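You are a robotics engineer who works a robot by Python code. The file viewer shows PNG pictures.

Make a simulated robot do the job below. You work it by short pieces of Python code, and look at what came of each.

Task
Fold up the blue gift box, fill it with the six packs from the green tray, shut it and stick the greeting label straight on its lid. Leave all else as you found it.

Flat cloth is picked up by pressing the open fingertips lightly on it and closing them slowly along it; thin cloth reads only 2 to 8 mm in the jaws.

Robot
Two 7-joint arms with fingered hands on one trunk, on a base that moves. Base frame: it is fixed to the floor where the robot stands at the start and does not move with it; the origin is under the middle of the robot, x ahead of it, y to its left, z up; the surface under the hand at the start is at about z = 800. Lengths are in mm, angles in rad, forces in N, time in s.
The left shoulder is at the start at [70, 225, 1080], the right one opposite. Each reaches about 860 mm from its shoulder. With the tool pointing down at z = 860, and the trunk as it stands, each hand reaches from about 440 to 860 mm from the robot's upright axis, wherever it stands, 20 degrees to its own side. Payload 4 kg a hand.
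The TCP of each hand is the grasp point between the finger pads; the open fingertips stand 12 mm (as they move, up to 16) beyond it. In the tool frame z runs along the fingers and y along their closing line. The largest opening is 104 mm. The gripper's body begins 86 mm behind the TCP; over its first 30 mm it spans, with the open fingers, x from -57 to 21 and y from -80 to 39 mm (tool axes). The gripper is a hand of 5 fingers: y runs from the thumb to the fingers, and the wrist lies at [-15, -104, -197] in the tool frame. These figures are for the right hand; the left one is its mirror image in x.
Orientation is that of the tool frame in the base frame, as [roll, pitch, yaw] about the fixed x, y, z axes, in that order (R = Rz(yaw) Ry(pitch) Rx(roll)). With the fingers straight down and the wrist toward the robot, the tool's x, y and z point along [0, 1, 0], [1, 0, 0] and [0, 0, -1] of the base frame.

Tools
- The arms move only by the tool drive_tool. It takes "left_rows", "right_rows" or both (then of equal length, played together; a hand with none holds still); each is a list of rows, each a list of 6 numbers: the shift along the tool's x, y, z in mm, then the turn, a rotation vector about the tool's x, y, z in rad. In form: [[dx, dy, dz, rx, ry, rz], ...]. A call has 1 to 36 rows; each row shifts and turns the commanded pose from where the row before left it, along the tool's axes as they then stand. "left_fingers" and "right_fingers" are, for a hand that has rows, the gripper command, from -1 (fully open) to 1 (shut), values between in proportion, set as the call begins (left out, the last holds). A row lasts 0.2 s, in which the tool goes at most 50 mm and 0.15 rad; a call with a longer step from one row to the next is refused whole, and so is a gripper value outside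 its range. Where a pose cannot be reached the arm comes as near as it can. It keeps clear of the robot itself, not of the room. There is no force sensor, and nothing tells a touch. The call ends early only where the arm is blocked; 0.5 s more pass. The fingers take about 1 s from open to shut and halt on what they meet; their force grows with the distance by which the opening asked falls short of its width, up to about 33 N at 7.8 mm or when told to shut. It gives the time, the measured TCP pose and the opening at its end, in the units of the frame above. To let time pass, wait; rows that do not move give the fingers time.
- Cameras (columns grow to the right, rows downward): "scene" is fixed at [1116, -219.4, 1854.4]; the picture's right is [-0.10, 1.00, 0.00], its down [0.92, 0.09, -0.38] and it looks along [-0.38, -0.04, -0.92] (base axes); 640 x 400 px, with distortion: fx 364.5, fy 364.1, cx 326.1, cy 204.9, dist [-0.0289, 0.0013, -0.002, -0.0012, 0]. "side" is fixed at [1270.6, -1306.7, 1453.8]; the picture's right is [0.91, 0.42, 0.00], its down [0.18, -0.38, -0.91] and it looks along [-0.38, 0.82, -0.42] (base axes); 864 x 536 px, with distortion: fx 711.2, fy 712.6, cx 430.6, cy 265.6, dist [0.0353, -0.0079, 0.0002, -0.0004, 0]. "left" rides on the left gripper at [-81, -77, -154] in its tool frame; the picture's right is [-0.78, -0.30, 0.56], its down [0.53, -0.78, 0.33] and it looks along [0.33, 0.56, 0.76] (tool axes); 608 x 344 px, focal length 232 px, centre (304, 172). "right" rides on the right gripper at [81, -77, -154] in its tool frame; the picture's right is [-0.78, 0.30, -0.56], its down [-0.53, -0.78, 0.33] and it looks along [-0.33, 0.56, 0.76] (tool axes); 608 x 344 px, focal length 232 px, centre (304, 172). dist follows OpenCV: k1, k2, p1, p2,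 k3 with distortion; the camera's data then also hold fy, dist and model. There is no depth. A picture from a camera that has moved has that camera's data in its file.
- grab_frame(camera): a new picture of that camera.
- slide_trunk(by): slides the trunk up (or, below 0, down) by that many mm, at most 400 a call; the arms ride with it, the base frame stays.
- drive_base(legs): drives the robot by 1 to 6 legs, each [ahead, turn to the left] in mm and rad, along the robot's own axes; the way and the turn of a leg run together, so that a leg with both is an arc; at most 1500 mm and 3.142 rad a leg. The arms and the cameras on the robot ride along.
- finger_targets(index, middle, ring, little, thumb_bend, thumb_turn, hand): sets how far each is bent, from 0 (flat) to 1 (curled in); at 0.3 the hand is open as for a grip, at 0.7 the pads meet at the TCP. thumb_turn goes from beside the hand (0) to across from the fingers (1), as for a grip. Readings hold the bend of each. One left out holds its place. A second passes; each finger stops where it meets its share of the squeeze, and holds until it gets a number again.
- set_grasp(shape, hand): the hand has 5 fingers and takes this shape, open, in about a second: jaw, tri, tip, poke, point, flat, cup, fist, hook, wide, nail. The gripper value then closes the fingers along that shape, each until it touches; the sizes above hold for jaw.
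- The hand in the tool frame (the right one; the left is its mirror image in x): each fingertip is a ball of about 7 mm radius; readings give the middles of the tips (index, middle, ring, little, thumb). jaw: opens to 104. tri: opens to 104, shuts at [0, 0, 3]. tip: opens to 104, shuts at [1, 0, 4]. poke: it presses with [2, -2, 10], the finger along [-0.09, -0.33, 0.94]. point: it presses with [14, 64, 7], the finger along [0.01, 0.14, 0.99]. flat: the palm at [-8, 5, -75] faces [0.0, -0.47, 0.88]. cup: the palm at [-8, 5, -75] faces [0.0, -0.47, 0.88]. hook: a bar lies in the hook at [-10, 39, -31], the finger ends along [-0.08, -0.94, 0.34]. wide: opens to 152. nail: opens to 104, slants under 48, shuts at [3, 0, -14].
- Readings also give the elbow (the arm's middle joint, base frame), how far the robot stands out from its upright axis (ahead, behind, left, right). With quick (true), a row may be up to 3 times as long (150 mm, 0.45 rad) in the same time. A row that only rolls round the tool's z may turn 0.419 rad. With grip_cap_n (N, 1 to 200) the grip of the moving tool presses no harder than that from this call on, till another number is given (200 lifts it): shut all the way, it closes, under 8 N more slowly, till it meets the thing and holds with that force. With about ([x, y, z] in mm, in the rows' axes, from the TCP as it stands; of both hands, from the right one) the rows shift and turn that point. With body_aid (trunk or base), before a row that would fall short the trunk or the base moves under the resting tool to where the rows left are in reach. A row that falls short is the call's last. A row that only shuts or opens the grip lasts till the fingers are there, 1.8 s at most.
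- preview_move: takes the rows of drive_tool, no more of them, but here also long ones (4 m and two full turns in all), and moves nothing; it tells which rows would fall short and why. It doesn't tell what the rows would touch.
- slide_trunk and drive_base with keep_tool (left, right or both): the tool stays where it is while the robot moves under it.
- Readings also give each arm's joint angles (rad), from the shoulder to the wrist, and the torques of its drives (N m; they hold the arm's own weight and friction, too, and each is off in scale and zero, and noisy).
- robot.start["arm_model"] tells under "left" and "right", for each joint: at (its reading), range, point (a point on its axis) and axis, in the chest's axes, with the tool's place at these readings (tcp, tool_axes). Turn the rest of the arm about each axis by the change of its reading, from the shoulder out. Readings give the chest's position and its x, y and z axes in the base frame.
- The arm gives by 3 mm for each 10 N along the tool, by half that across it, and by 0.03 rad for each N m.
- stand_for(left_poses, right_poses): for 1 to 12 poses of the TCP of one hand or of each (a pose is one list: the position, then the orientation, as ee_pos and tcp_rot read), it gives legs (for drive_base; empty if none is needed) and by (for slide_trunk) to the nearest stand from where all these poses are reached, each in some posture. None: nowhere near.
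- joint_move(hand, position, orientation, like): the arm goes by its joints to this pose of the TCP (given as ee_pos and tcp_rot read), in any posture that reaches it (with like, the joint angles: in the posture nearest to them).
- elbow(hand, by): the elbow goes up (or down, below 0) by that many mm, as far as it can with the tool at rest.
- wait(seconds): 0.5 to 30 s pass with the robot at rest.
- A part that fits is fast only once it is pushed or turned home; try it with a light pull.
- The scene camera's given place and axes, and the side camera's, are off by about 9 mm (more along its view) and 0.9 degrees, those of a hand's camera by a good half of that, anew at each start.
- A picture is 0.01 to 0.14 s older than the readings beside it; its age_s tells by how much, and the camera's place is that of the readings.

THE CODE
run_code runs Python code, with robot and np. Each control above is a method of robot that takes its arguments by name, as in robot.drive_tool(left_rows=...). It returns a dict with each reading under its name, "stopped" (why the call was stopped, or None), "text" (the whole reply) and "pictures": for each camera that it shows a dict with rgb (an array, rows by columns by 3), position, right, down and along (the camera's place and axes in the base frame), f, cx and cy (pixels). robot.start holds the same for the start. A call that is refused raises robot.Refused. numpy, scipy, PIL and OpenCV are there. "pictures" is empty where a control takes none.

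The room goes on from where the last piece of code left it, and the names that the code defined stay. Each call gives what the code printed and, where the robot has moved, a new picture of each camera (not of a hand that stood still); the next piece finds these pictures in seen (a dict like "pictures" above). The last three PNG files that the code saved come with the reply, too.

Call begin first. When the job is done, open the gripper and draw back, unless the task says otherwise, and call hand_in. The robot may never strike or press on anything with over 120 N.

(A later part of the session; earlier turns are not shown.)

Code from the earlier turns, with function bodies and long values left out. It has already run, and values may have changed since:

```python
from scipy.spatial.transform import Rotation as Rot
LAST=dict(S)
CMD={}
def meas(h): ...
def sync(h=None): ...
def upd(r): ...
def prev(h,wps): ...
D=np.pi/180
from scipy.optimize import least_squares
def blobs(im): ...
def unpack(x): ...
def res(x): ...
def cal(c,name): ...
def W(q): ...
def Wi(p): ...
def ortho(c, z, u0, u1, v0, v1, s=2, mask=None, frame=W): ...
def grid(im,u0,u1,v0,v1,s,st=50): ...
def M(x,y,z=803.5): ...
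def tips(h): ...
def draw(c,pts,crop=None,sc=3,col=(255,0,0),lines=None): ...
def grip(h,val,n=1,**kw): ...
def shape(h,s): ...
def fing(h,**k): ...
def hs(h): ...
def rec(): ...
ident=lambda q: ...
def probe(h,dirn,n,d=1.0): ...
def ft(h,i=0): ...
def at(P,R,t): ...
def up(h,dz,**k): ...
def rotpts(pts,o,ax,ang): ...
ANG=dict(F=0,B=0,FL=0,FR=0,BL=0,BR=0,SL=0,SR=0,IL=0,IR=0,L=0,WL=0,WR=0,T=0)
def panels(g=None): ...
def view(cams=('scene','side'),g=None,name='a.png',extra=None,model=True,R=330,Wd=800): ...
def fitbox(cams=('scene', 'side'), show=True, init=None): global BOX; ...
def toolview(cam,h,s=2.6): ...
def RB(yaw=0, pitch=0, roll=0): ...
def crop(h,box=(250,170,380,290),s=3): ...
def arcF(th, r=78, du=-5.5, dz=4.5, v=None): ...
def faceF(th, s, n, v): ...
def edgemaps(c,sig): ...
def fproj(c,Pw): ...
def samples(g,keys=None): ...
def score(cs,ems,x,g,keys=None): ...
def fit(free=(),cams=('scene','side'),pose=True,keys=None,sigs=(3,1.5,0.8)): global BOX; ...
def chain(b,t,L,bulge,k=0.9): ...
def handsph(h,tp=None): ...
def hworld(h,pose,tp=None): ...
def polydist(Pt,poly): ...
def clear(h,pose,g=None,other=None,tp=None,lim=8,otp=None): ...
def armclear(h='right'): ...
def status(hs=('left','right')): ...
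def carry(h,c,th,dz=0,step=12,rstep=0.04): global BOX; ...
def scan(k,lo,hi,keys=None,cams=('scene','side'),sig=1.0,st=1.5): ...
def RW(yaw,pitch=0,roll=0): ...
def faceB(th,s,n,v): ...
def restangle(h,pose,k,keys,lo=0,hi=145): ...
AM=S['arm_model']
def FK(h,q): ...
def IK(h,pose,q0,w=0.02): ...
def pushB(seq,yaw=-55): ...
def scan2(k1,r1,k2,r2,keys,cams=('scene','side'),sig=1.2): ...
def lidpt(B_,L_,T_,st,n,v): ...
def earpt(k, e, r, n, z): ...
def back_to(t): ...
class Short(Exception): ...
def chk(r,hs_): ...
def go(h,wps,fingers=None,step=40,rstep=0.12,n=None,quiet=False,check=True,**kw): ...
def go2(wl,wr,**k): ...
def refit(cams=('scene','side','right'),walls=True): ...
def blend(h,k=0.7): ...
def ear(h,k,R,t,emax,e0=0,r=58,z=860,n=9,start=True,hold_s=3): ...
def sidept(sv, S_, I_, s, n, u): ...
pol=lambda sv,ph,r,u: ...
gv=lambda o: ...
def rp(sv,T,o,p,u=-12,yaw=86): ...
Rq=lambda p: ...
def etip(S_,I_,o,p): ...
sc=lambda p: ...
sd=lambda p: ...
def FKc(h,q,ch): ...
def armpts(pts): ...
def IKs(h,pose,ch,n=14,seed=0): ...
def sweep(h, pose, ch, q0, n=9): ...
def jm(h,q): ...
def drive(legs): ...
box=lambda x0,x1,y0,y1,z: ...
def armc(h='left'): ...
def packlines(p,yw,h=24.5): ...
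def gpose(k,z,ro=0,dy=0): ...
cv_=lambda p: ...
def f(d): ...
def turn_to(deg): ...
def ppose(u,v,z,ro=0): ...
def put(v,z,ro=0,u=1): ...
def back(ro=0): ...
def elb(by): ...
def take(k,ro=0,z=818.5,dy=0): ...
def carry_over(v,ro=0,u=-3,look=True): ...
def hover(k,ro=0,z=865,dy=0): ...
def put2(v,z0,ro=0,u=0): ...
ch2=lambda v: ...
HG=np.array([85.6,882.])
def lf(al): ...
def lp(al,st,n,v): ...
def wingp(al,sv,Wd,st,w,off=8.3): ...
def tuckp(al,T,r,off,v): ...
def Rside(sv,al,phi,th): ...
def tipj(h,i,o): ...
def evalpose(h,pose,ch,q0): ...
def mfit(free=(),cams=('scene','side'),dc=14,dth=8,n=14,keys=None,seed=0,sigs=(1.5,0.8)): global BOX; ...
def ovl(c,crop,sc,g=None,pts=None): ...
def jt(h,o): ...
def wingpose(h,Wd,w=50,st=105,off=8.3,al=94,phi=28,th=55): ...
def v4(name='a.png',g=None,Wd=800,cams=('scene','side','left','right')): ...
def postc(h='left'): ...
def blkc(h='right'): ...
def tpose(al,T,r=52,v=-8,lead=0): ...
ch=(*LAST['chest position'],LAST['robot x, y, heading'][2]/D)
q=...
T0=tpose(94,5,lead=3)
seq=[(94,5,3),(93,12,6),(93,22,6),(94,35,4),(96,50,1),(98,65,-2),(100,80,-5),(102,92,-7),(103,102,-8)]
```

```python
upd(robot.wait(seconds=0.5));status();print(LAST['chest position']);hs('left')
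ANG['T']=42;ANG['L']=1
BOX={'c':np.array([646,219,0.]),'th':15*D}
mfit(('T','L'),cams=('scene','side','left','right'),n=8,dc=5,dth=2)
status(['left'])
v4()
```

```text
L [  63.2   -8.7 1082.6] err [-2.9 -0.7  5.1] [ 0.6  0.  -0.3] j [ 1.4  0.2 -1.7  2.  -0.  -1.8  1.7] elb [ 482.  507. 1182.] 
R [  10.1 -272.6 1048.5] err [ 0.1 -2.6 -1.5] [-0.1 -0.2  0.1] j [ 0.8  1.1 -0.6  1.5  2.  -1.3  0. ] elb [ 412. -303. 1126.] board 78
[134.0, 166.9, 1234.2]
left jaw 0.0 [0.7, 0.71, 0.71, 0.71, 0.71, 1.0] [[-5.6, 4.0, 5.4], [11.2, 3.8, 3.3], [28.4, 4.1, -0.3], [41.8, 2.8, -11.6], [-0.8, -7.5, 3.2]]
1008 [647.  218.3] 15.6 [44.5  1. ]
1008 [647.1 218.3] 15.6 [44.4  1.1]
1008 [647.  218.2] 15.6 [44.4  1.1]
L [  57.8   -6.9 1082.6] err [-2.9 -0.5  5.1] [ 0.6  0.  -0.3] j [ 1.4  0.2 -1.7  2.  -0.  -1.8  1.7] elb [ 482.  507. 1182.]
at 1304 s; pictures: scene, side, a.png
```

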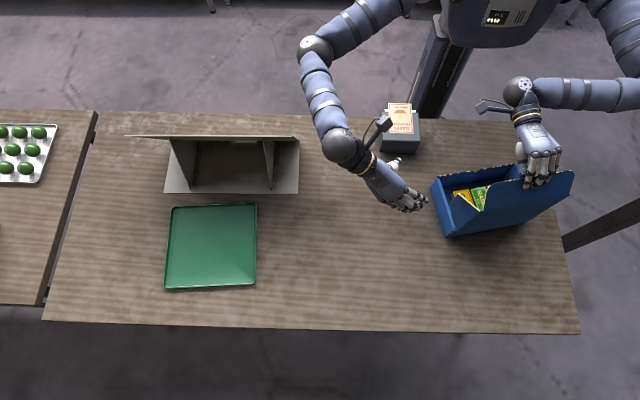

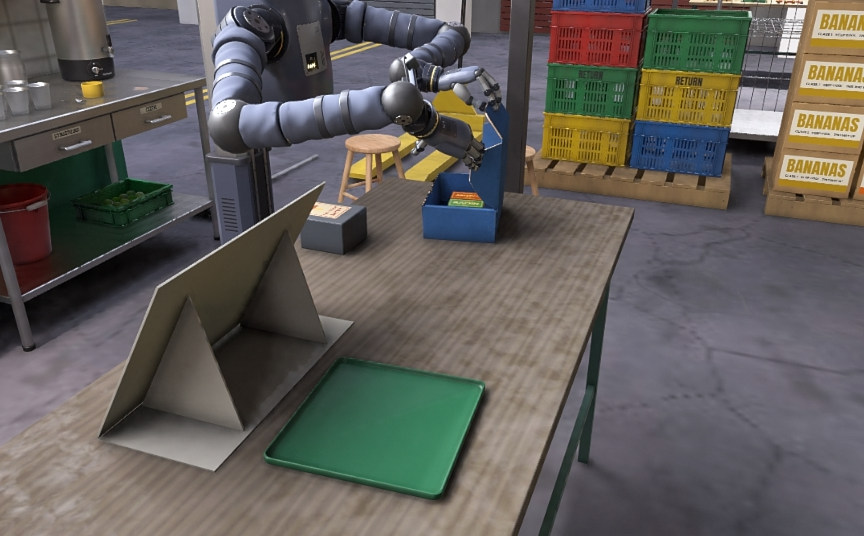

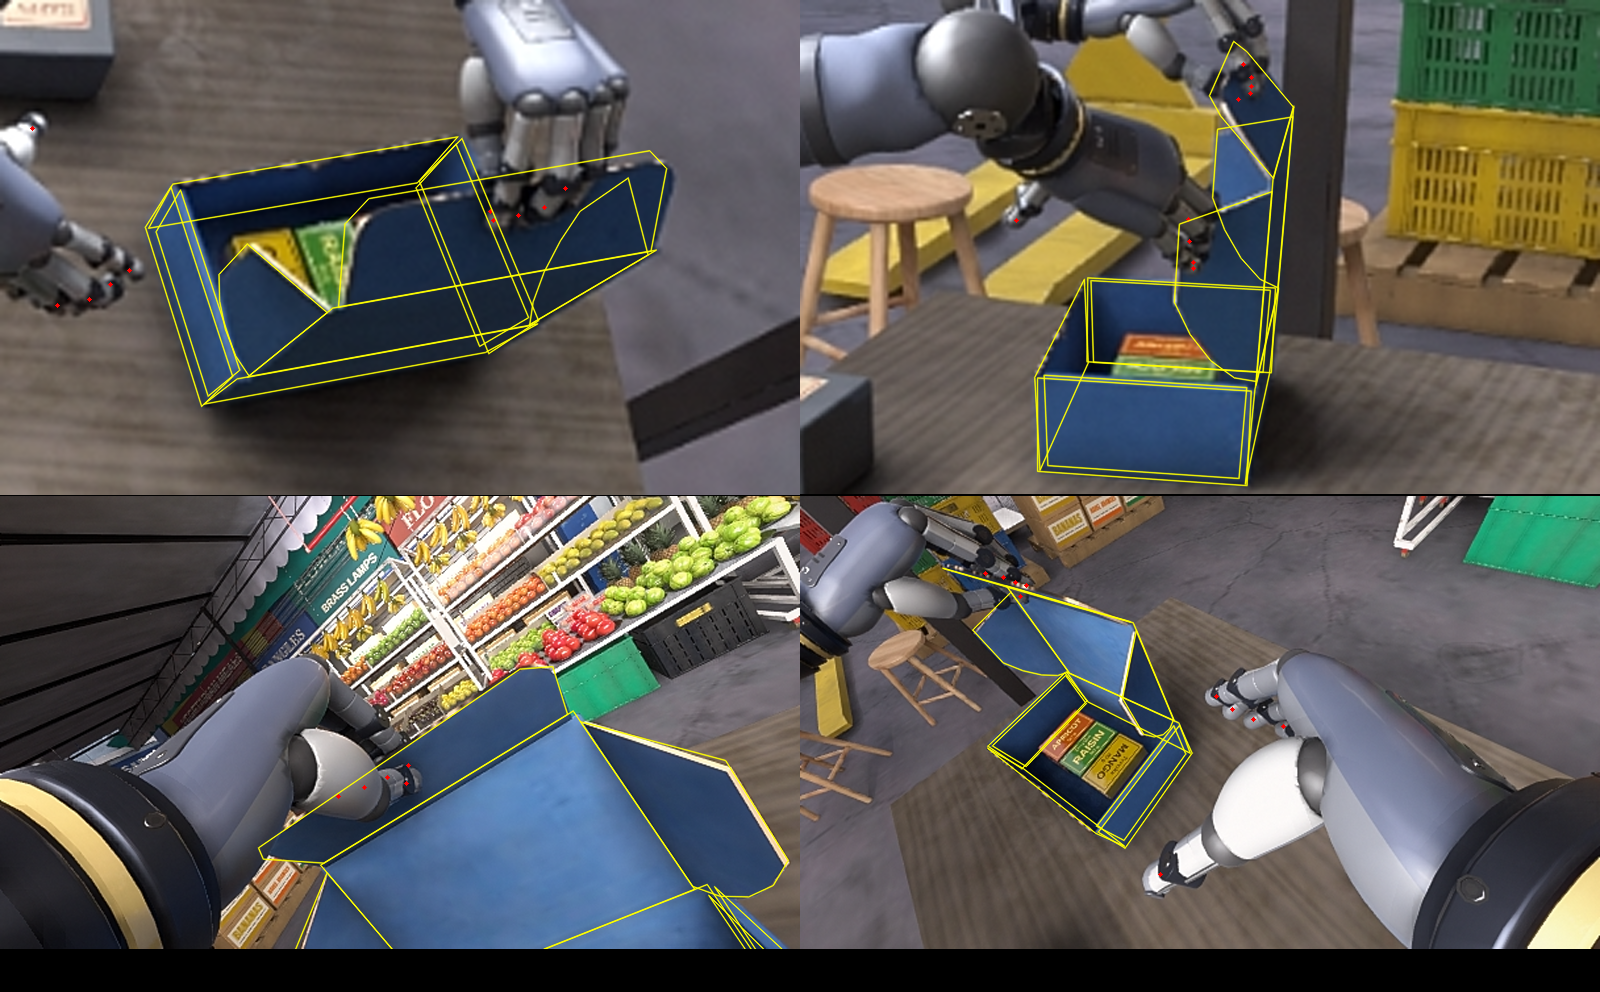

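```python
v0=Wi(meas('left')[0])[1]
def tpose2(al,T,lead,r=52): return (W(tuckp(al,T,r,0,v0)),RB(-2.5,90-(al-T)+lead))
go('left',[tpose2(94,56,1),tpose2(96,66,-1)],step=5,rstep=0.05)
upd(robot.wait(seconds=0.5));status(['left'])
go('left',[tpose2(98,76,-3),tpose2(100,86,-5)],step=5,rstep=0.05)
ANG['T']=80;ANG['L']=-6
mfit(('T','L'),cams=('scene','side','left','right'),n=6,dc=3,dth=1)
status(['left']);print(LAST['chest position'])
v4()
```

```text
L [  54.7   -6.7 1070. ] err [-2.5  0.2  3.9] [ 0.4 -0.  -0.1] j [ 1.3  0.2 -1.8  1.9 -0.4 -1.9  1.7] elb [ 479.  493. 1152.] 
L [  54.8   -6.7 1069.8] err [-2.4  0.2  3.7] [ 0.4 -0.1 -0.1] j [ 1.3  0.2 -1.8  1.9 -0.4 -1.9  1.7] elb [ 474.  491. 1151.] 
L [  59.4   -7.1 1054.1] err [-3.4 -0.1  2.9] [ 0.3 -0.3 -0.1] j [ 1.1  0.2 -1.8  1.8 -0.8 -1.8  1.7] elb [ 461.  492. 1096.] 
1113 [647.6 219.9] 15.8 [87.4 -6.9]
1113 [647.6 219.9] 15.8 [87.3 -6.9]
1113 [647.6 219.9] 15.7 [87.4 -7. ]
L [  58.4   -8.6 1054.1] err [-3.4 -0.1  2.9] [ 0.3 -0.3 -0.1] j [ 1.1  0.2 -1.8  1.8 -0.8 -1.8  1.7] elb [ 461.  492. 1096.] 
[133.9, 168.4, 1235.2]
at 1307 s; pictures: scene, left, side, a.png
```

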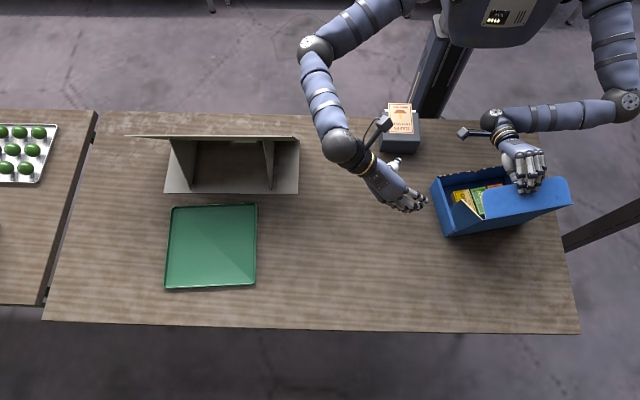

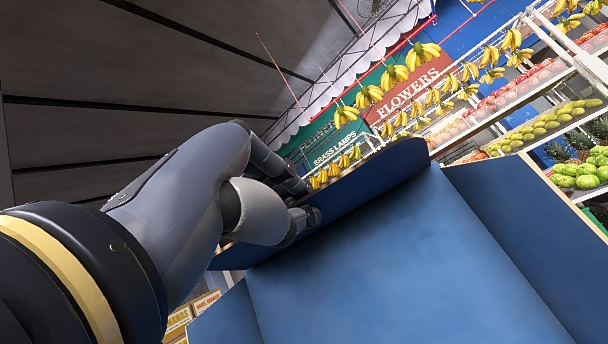

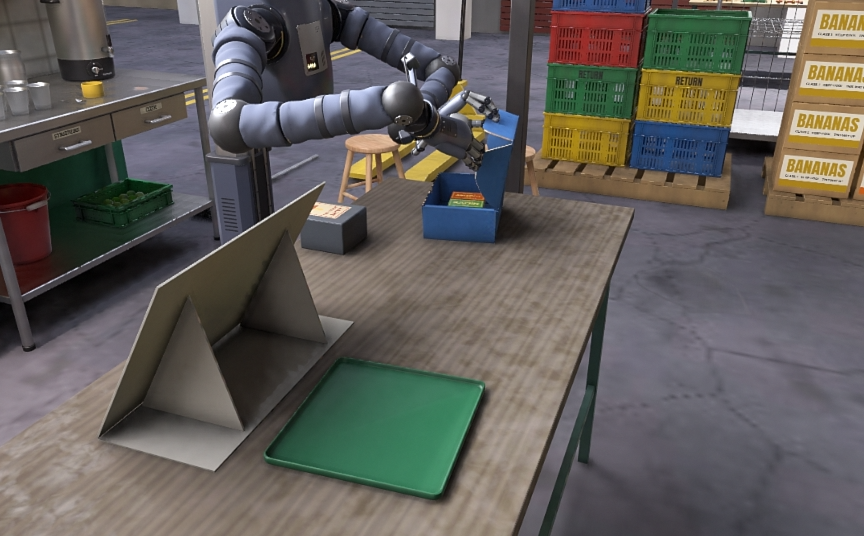

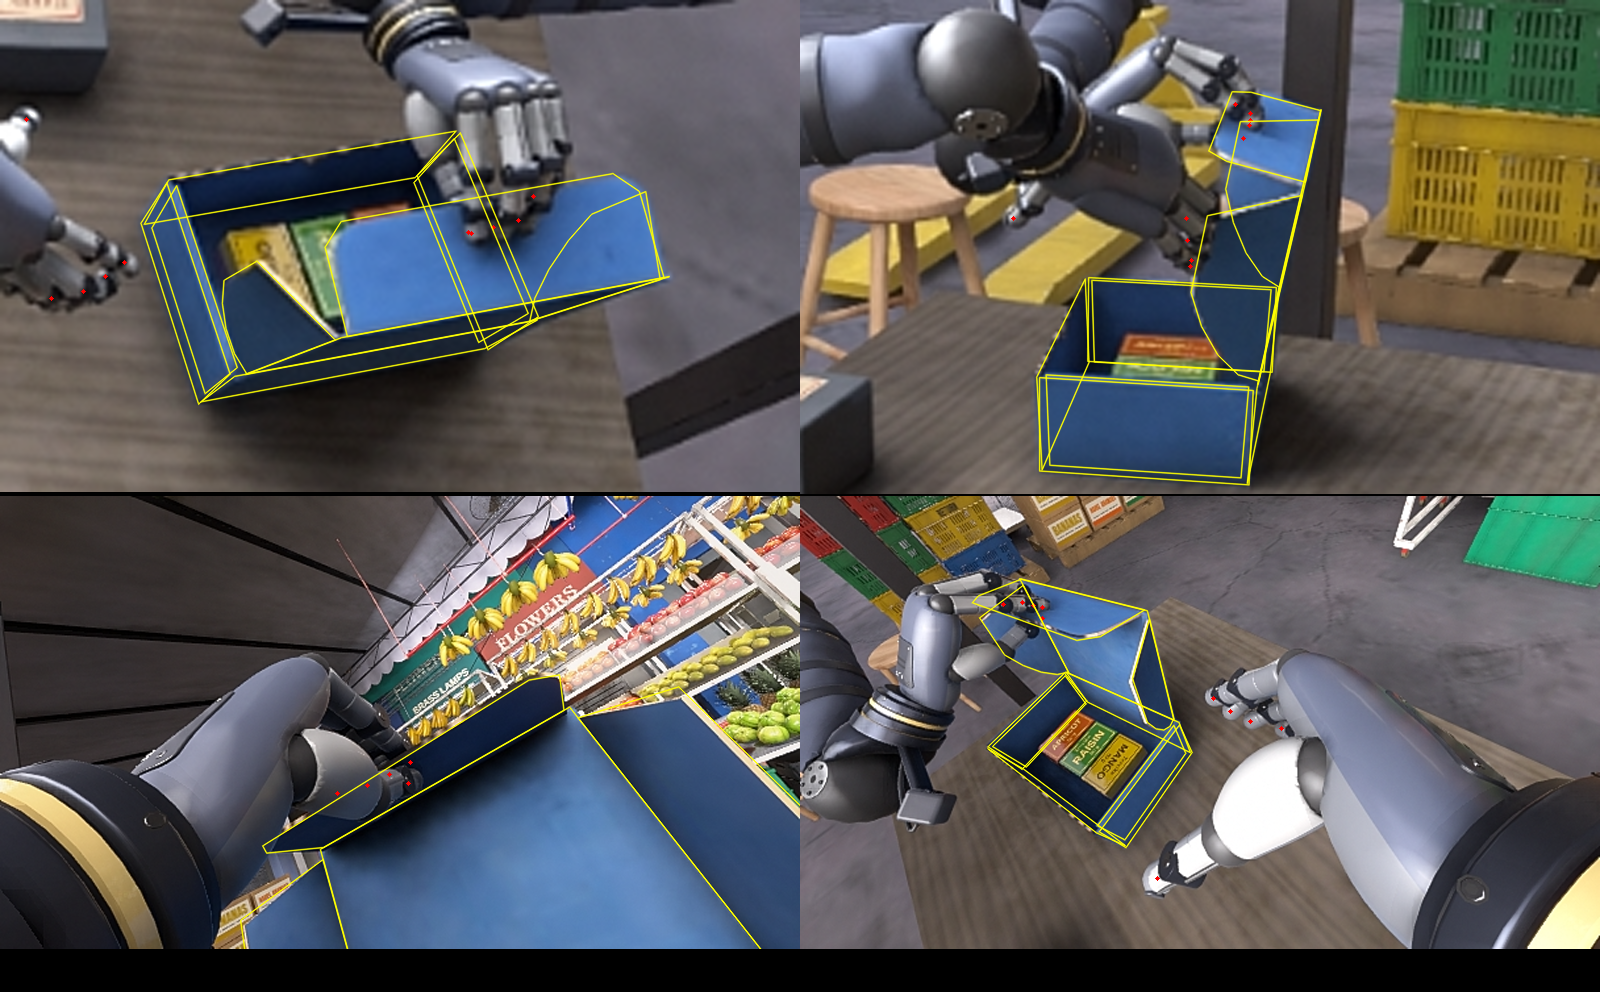

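```python
tk=[k for k in LAST if 'torque' in k];print(tk)
go('left',[tpose2(102,94,-6),tpose2(103,100,-7)],step=5,rstep=0.05)
TQ=[]
for i in range(4):
    upd(robot.wait(seconds=0.5));TQ.append(LAST[[k for k in tk if k.startswith('left')][0]])
print(np.array(TQ).round(2));status(['left']);qT=np.array(LAST['left_joint angles'])
ANG['T']=100;ANG['L']=-10
mfit(('T','L'),cams=('scene','side','left','right'),n=4,dc=2,dth=1)
v4()
```

```text
['left_joint torques', 'right_joint torques']
L [  66.4   -8.5 1042.4] err [-3.  -1.6  2.8] [ 0.4 -0.2  0.1] j [ 1.   0.2 -1.8  1.6 -1.  -1.8  1.8] elb [ 442.  485. 1065.] 
[[11.9 -0.2  4.4  0.6  0.1 -0.1 -0. ]
 [12.1 -0.1  4.7  0.7  0.1 -0.1 -0.1]
 [12.3  0.1  4.8  0.8  0.  -0.1 -0.1]
 [12.5 -0.1  4.8  0.7 -0.  -0.1 -0.1]]
L [  66.3   -8.4 1042. ] err [-3.1 -1.4  2.4] [ 0.4 -0.2  0. ] j [ 1.   0.2 -1.8  1.6 -1.  -1.8  1.8] elb [ 444.  485. 1065.] 
1214 [647.7 219.7] 15.7 [101.8 -10.6]
1214 [647.6 219.6] 15.7 [101.9 -10.7]
1214 [647.7 219.6] 15.8 [101.9 -10.6]
at 1310 s; pictures: scene, left, side, a.png
```

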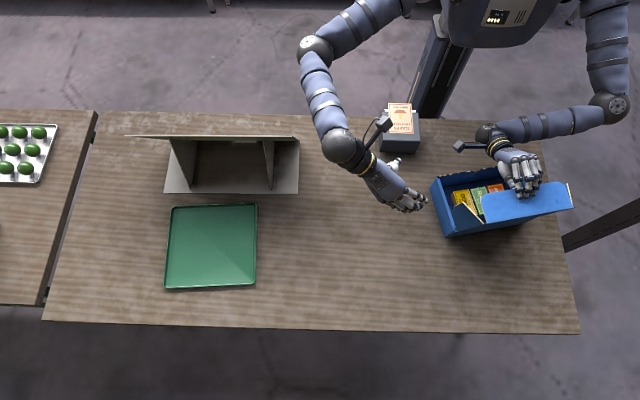

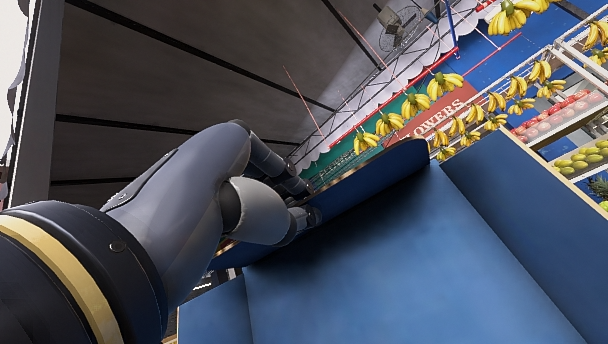

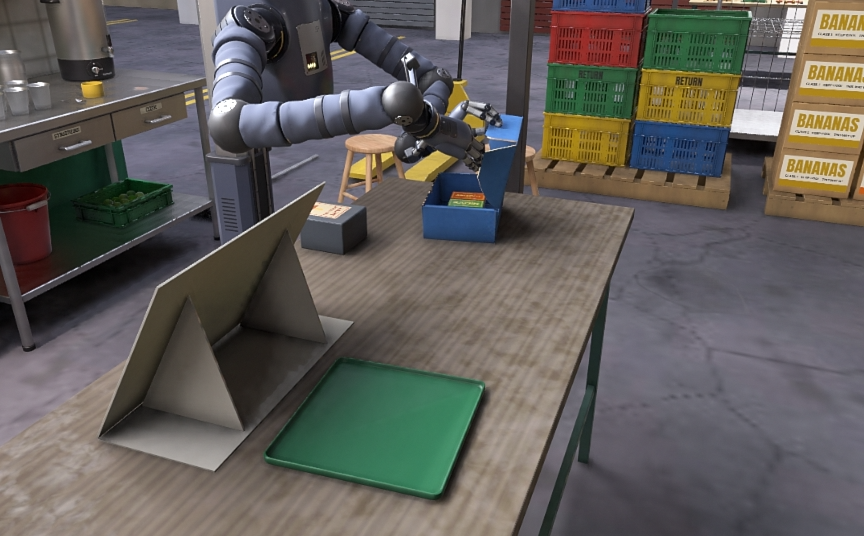

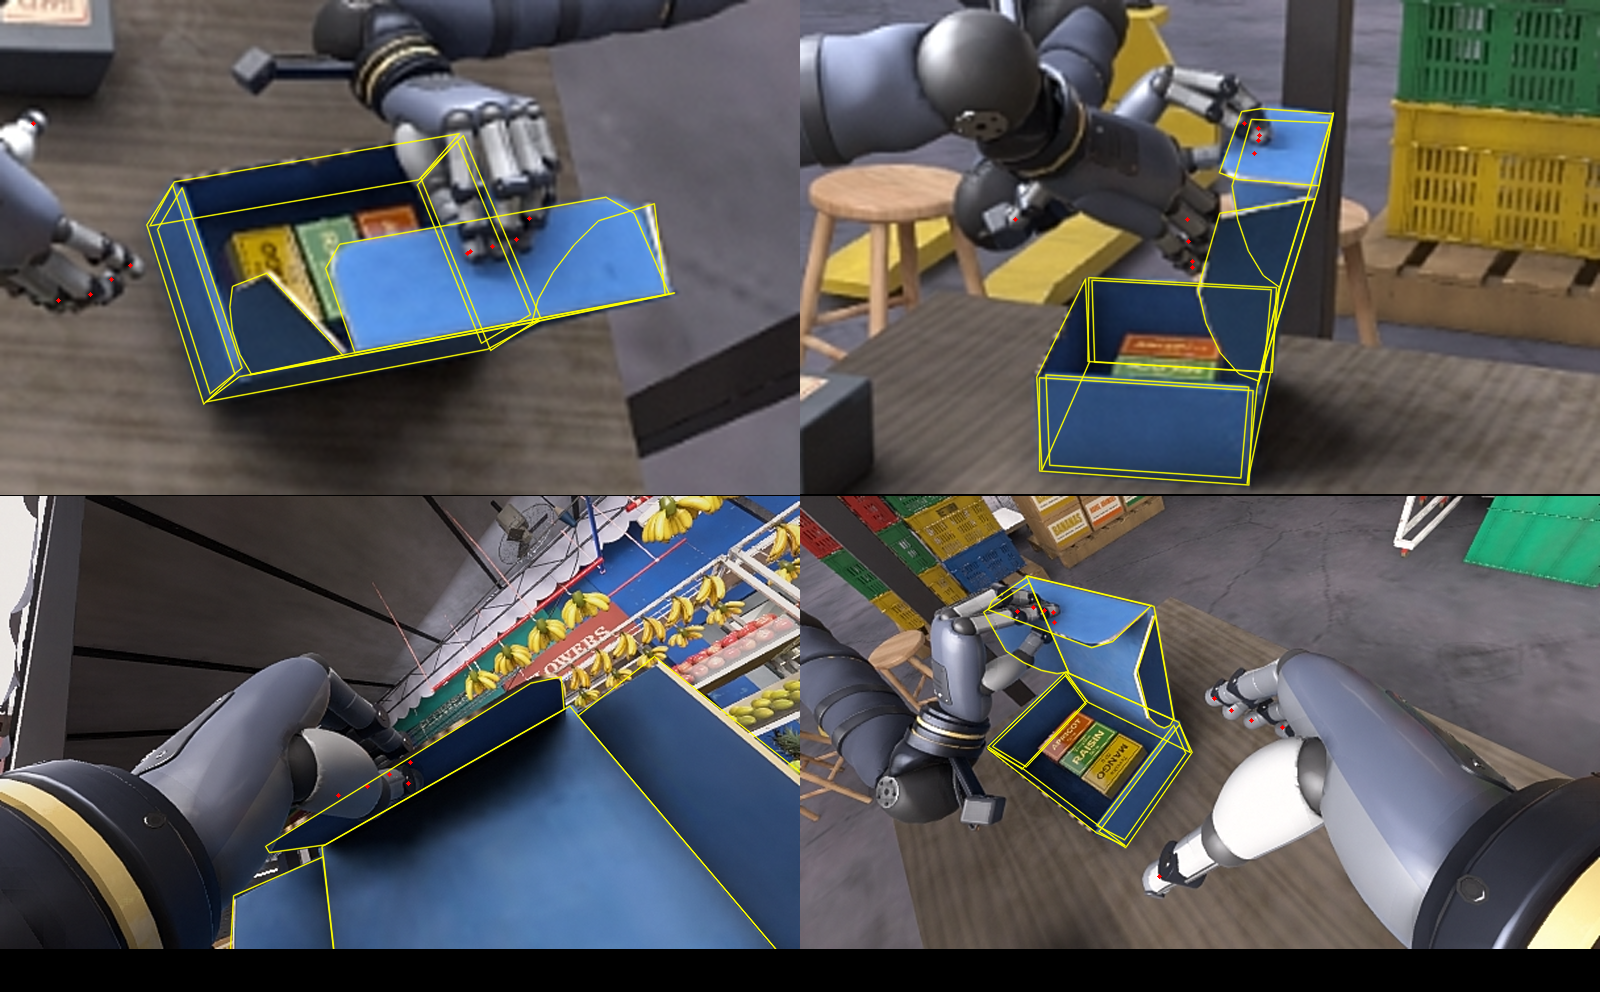

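```python
go('left',[tpose2(101,90,-5),tpose2(98,80,-3),tpose2(95,72,-2)],step=6,rstep=0.06)
grip('left',gv(44))
p,R=CMD['left']
go('left',[(p-60*R[:,2],R),(W((-60,90,1130)),RB(-10,35)),(W((-20,220,1090)),Rside(1,94,24,30)),(W((10,270,1050)),Rside(1,94,20,45))],step=30)
ANG['T']=74;ANG['L']=-2
mfit(('T','L','WL','WR'),cams=('scene','side','left','right'),n=6,dc=2,dth=1)
print(postc())
v4()
```

```text
L [  50.8   -8.5 1059.1] err [-0.8 -1.6 -1.6] [ 0.5 -0.  -0.1] j [ 1.   0.2 -1.6  1.9 -0.8 -1.7  1.5] elb [ 435.  496. 1062.] 
!! ['left hand out of reach, approached as far as the arm can: row 8 (row 8: joint 4 at its end (1 is at the shoulder); short by 15.0 mm and 0.07 rad)'] None [(np.float64(215.76057312548704), 1.1466586009171418)]
L [ -53.3   77.9 1125.1] err [ -63.3 -192.1   75.1] [ 46.7 -39.5  24.1] j [ 0.7  0.2 -1.   2.5 -0.4 -1.9  0.8] elb [385. 483. 990.] 
Traceback (most recent call last):
  File "code174", line 4, in <module>
    go('left',[(p-60*R[:,2],R),(W((-60,90,1130)),RB(-10,35)),(W((-20,220,1090)),Rside(1,94,24,30)),(W((10,270,1050)),Rside(1,94,20,45))],step=30)
    ~~^^^^^^^^^^^^^^^^^^^^^^^^^^^^^^^^^^^^^^^^^^^^^^^^^^^^^^^^^^^^^^^^^^^^^^^^^^^^^^^^^^^^^^^^^^^^^^^^^^^^^^^^^^^^^^^^^^^^^^^^^^^^^^^^^^^^^^^^^^^
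  File "code56", line 18, in go
    CMD[h]=(p,R);chk(r,[h])
                 ~~~^^^^^^^
  File "code56", line 9, in chk
    raise Short()
Short
at 1316 s; pictures: scene, left, side
```

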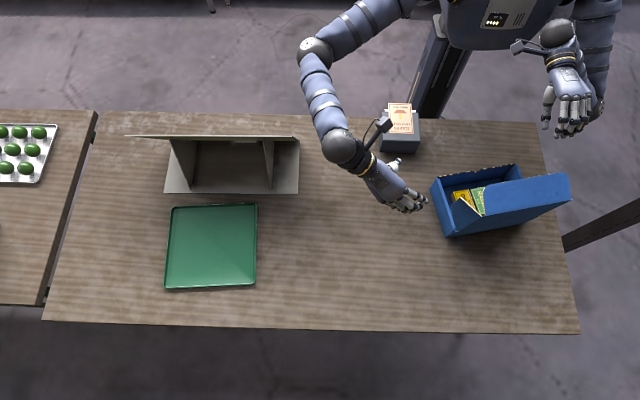

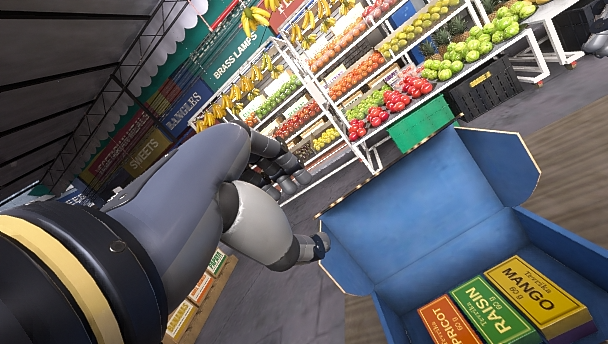

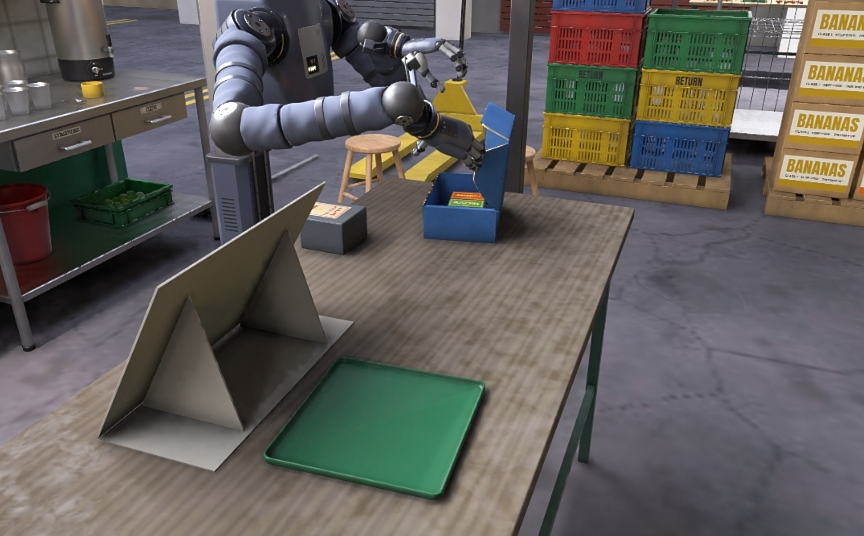

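```python
sync('left')
wl=[(W((-10,130,1150)),RB(-15,15)),(W((0,220,1110)),Rside(1,94,24,28)),(W((10,270,1050)),Rside(1,94,20,45))]
prev('left',wl)
go('left',wl[:1],step=30)
go('left',wl[1:],step=30,fingers=-1)
ANG['T']=74;ANG['L']=-2
mfit(('T','L','WL','WR'),cams=('scene','side','left','right'),n=6,dc=2,dth=1)
print(postc(),LAST['chest position'])
v4()
```

```text
left hand would fall short: row 2, 3, 4, 5 (row 2: the arm would meet the robot's body; short by 28.0 mm and 0.157 rad; another posture of the arm reaches the last pose; with body_aid the robot looks for a place from which the rows are in reach)
left fingertips at the last pose, as now bent (base frame): [[613.0, 473.0, 1049.0], [613.0, 484.0, 1036.0], [614.0, 499.0, 1027.0], [618.0, 518.0, 1025.0], [554.0, 482.0, 1049.0]]
!! ["left hand out of reach, approached as far as the arm can: row 3 (row 3: the arm would meet the robot's body; short by 9.0 mm and 0.052 rad)"] None [(np.float64(28.167003549244036), 0.1593028972489)]
L [ -26.7  109.8 1139.7] err [-16.7 -20.2 -10.3] [ 0.6 -8.9  2.1] j [ 0.6 -0.2 -0.4  2.4 -0.3 -2.   0.1] elb [376. 356. 971.] 
Traceback (most recent call last):
  File "code175", line 4, in <module>
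    go('left',wl[:1],step=30)
    ~~^^^^^^^^^^^^^^^^^^^^^^^
  File "code56", line 18, in go
    CMD[h]=(p,R);chk(r,[h])
                 ~~~^^^^^^^
  File "code56", line 9, in chk
    raise Short()
Short
at 1318 s; pictures: scene, left, side
```

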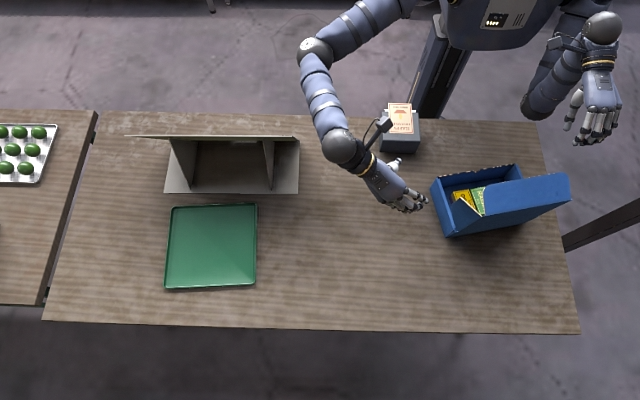

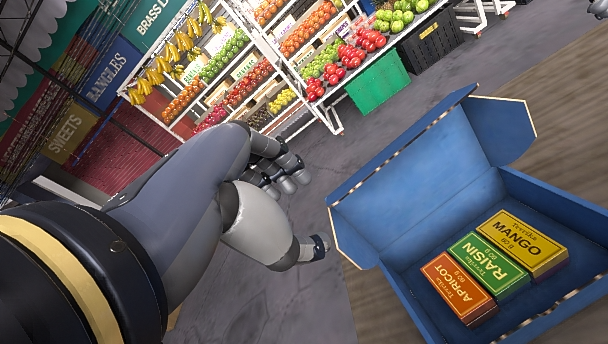

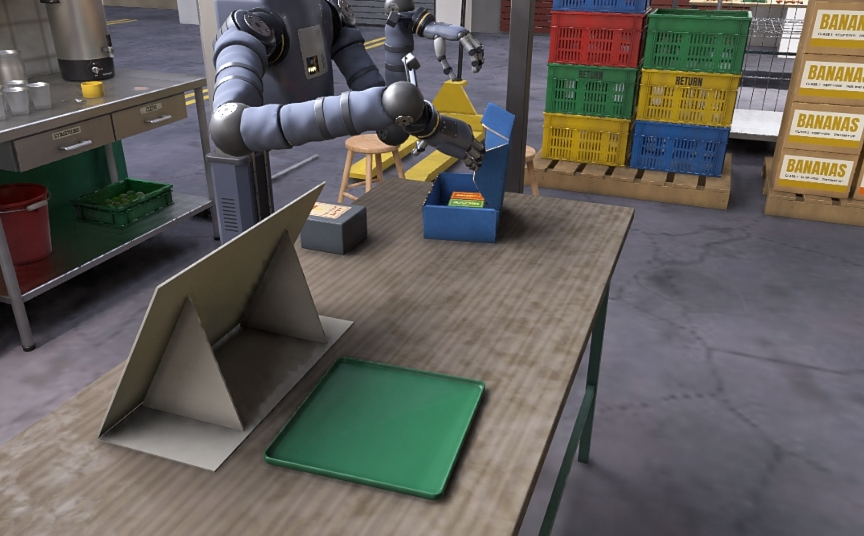

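```python
sync('left')
elb(200);sync('left');status(['left'])
```

```text
elbow [375.5, 356.2, 971.3] 663
L [ -25.8  109.9 1140.7] err [0. 0. 0.] [0. 0. 0.] j [ 0.6 -0.2 -0.4  2.4 -0.3 -2.   0.1] elb [376. 356. 971.]
at 1318 s; pictures: scene, side
```

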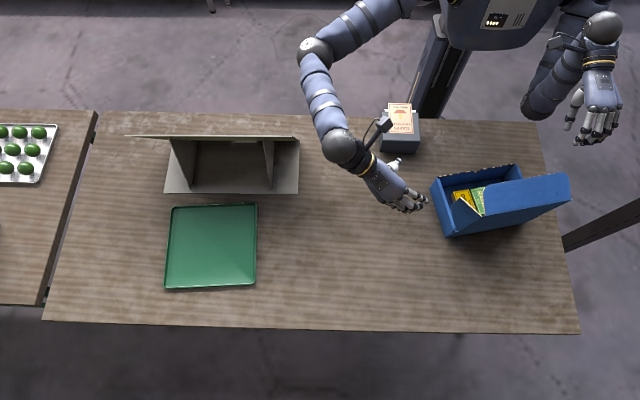

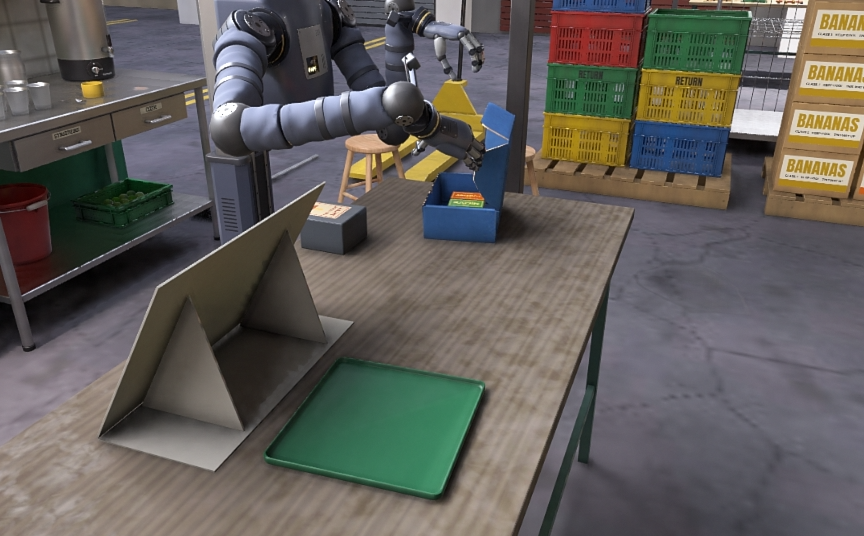

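```python
cands=[(W((20,220,1150)),RB(0,35)),(W((30,220,1150)),RB(10,45)),(W((10,220,1120)),RB(-10,30,-30)),(W((40,240,1120)),RB(0,25,-20))]
for ps in cands:
    print(Wi(ps[0]).round());prev('left',[ps])
    ch=(*LAST['chest position'],LAST['robot x, y, heading'][2]/D)
    rg=np.array(AM['left']['range']);q=np.array(LAST['left_joint angles']);o=[]
    for j2 in (-0.1,0.1,0.3,0.5,0.7,0.9):
        def f(x):
            p,R,_=FKc('left',x,ch);return np.r_[(p-ps[0])/100,Rot.from_matrix(R@ps[1].T).as_rotvec()*2,0.3*(x[1]-j2)]
        s=least_squares(f,np.clip(q,rg[:,0]+.03,rg[:,1]-.03),bounds=(rg[:,0]+.02,rg[:,1]-.02),max_nfev=80);q=s.x
        print('   ',round(np.linalg.norm(s.fun[:6])*100),q.round(1),FKc('left',q,ch)[2][3].round())
```

```text
[  20.  220. 1150.]
every row is in reach
left fingertips at the last pose, as now bent (base frame): [[633.0, 438.0, 1163.0], [629.0, 455.0, 1163.0], [623.0, 470.0, 1167.0], [613.0, 483.0, 1178.0], [585.0, 431.0, 1130.0]]
    2 [ 0.5 -0.1 -0.1  2.5 -0.3 -1.7  0. ] [351. 390. 949.]
    2 [ 0.5  0.1 -0.2  2.5 -0.2 -1.8  0.2] [352. 455. 954.]
    2 [ 0.6  0.3 -0.3  2.5 -0.1 -1.8  0.4] [351. 518. 974.]
    2 [ 0.7  0.5 -0.4  2.5  0.  -1.8  0.7] [ 348.  578. 1009.]
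    2 [ 0.8  0.7 -0.6  2.5  0.2 -1.8  0.9] [ 343.  630. 1060.]
    2 [ 1.1  0.9 -0.9  2.5  0.3 -1.7  1.2] [ 335.  674. 1137.]
[  30.  220. 1150.]
every row is in reach
left fingertips at the last pose, as now bent (base frame): [[640.0, 444.0, 1167.0], [632.0, 460.0, 1167.0], [623.0, 474.0, 1171.0], [610.0, 484.0, 1181.0], [599.0, 431.0, 1126.0]]
    0 [ 0.4 -0.1 -0.3  2.5 -0.6 -1.5  0.2] [309. 381. 926.]
    0 [ 0.4  0.1 -0.4  2.5 -0.6 -1.6  0.4] [320. 447. 934.]
    0 [ 0.5  0.3 -0.5  2.5 -0.5 -1.7  0.6] [332. 512. 959.]
    0 [ 0.7  0.5 -0.7  2.5 -0.4 -1.8  0.8] [ 344.  574. 1003.]
    0 [ 0.9  0.7 -0.9  2.5 -0.2 -1.9  1.1] [ 356.  629. 1072.]
    0 [ 1.5  0.9 -1.6  2.5  0.1 -1.9  1.6] [ 368.  667. 1216.]
[  10.  220. 1120.]
every row is in reach
left fingertips at the last pose, as now bent (base frame): [[623.0, 430.0, 1133.0], [626.0, 445.0, 1126.0], [627.0, 462.0, 1122.0], [625.0, 481.0, 1126.0], [573.0, 430.0, 1102.0]]
    0 [ 0.5 -0.1  0.4  2.4  0.7 -1.8  0. ] [335. 399. 939.]
    0 [ 0.4  0.1  0.3  2.4  0.8 -1.6  0.2] [303. 459. 928.]
    0 [ 0.3  0.3  0.2  2.4  0.8 -1.5  0.3] [272. 518. 934.]
    0 [ 0.3  0.5  0.2  2.4  0.9 -1.3  0.5] [244. 573. 954.]
    0 [ 0.2  0.7  0.1  2.4  0.9 -1.1  0.6] [221. 623. 987.]
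    0 [ 0.2  0.9 -0.   2.4  0.9 -1.   0.8] [ 201.  666. 1031.]
[  40.  240. 1120.]
every row is in reach
left fingertips at the last pose, as now bent (base frame): [[648.0, 462.0, 1130.0], [646.0, 478.0, 1125.0], [643.0, 495.0, 1123.0], [637.0, 513.0, 1131.0], [596.0, 454.0, 1104.0]]
    0 [ 0.5 -0.1  0.3  2.4  0.2 -1.8  0. ] [359. 399. 953.]
    0 [ 0.5  0.1  0.2  2.4  0.3 -1.8  0.3] [337. 461. 946.]
    0 [ 0.5  0.3  0.1  2.4  0.4 -1.7  0.5] [316. 521. 954.]
    0 [ 0.5  0.5 -0.   2.4  0.5 -1.6  0.6] [295. 577. 975.]
    0 [ 0.5  0.7 -0.1  2.4  0.6 -1.5  0.8] [ 275.  628. 1009.]
    0 [ 0.5  0.9 -0.3  2.4  0.6 -1.3  1. ] [ 257.  670. 1055.]
at 1318 s; pictures: scene, side
```

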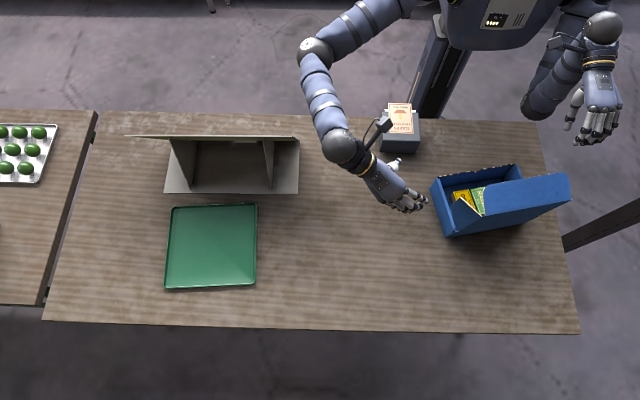

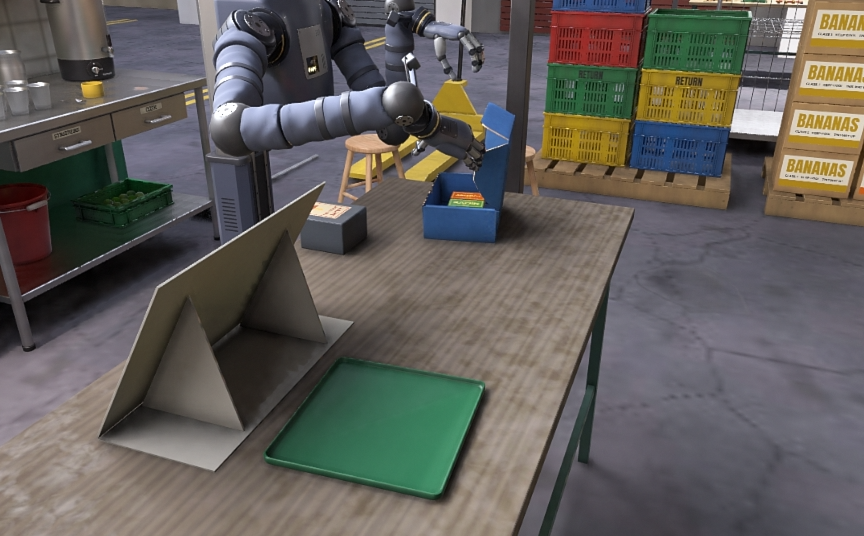

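```python
go('left',[(W((40,240,1125)),RB(0,25,-20))],step=30)
elb(180);sync('left');status(['left']);print('post',postc())
```

```text
L [  39.3  240.5 1124.3] err [-0.7  0.5 -0.7] [ 0.1 -0.  -0.2] j [ 0.5  0.3  0.1  2.4  0.4 -1.7  0.4] elb [321. 518. 955.] 
elbow [242.1, 708.9, 1132.2] 819
L [  39.2  241.2 1124.7] err [0. 0. 0.] [0. 0. 0.] j [ 0.7  1.1 -0.6  2.4  0.7 -1.2  1.2] elb [ 242.  709. 1132.] 
post 233
at 1321 s; pictures: scene, left, side
```

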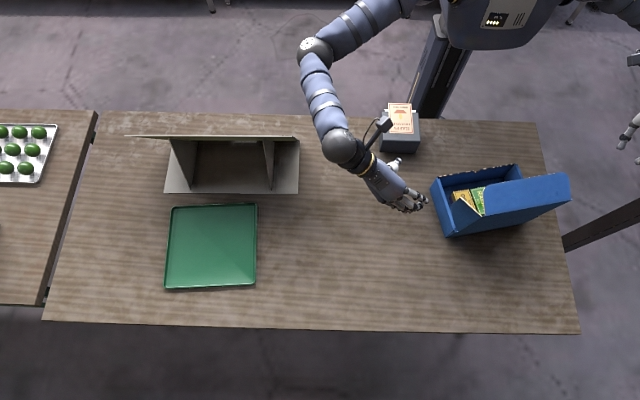

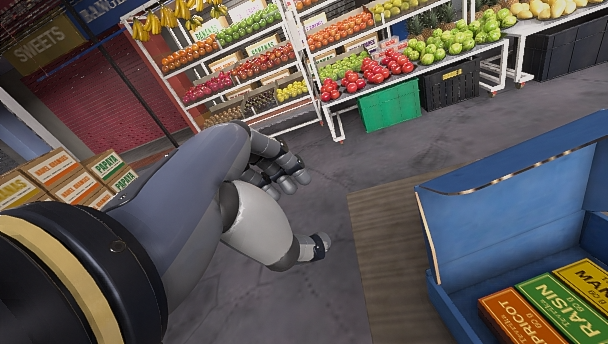

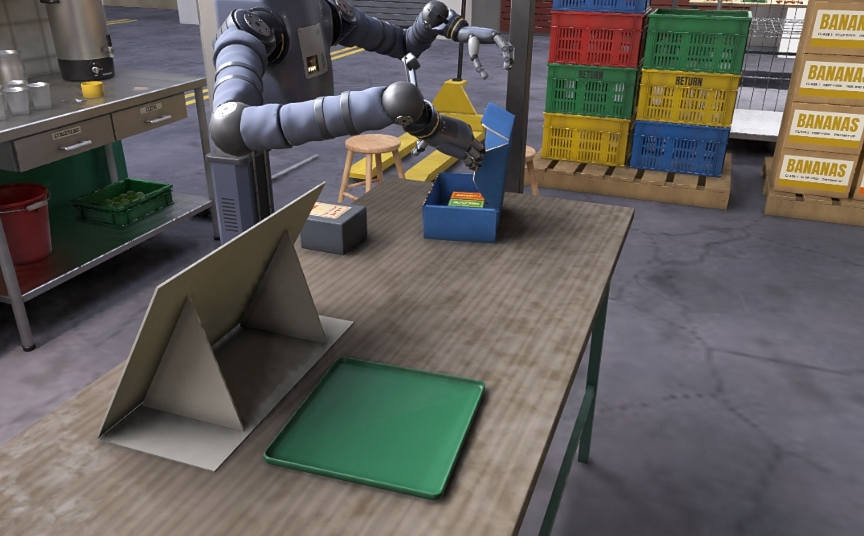

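```python
go('left',[(W((10,270,1050)),Rside(1,94,20,45))],step=30,fingers=-1)
ANG['T']=74;ANG['L']=-4
mfit(('T','L','WL','WR'),cams=('scene','side','left','right'),n=6,dc=2,dth=1)
print(postc(),LAST['chest position'])
v4()
OPN=50
def cpose(h,al,Wd=91,st=108,w=46,phi=30,th=65,out=0,back=0):
    sv=1 if h=='left' else -1
    return at(W(wingp(al,sv,Wd,st,w)+np.array([0,sv*out,0])-back*lf(al)[1]),Rside(sv,al,phi,th),tipj(h,4,OPN))
def lidco(P,al):
    q=Wi(P)-np.array([HG[0],0,HG[1]]);s,n=lf(al);return np.c_[q@s,q@n,q[:,1]]
for phi,th in ((30,65),(34,65),(30,80),(36,80)):
    ps=cpose('right',94,phi=phi,th=th);print(phi,th,lidco(ps[0]+jt('right',OPN)@ps[1].T,94).round(1).tolist())
```

```text
L [  10.6  268.3 1049.4] err [ 0.6 -1.7 -0.6] [-0.3 -0.2  0.4] j [ 0.6  1.3 -0.5  1.9  1.9 -0.9  0.4] elb [ 202.  719. 1142.] 
1464 [649.  220.4] 16.2 [68.1 -2.8 66.1 65. ]
1464 [649.  220.5] 16.2 [68.3 -2.8 66.  64.7]
1464 [648.9 220.5] 16.1 [68.2 -2.8 66.  64.6]
129 [135.9, 168.8, 1226.6]
30 65 [[113.0, -7.6, -89.5], [97.6, -11.2, -95.7], [83.9, -16.6, -105.1], [76.6, -26.5, -122.4], [108.0, 46.1, -124.5]]
34 65 [[113.0, -5.0, -85.9], [97.6, -9.0, -91.8], [83.9, -15.1, -100.8], [76.6, -26.2, -117.3], [108.0, 46.1, -124.5]]
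30 80 [[113.7, -8.3, -90.7], [97.0, -9.8, -93.3], [80.9, -13.2, -99.3], [68.8, -21.9, -114.3], [108.0, 46.1, -124.5]]
36 80 [[113.7, -4.4, -85.2], [97.0, -6.2, -87.6], [80.9, -10.2, -93.2], [68.8, -20.4, -107.3], [108.0, 46.1, -124.5]]
at 1326 s; pictures: scene, left, side, a.png
```

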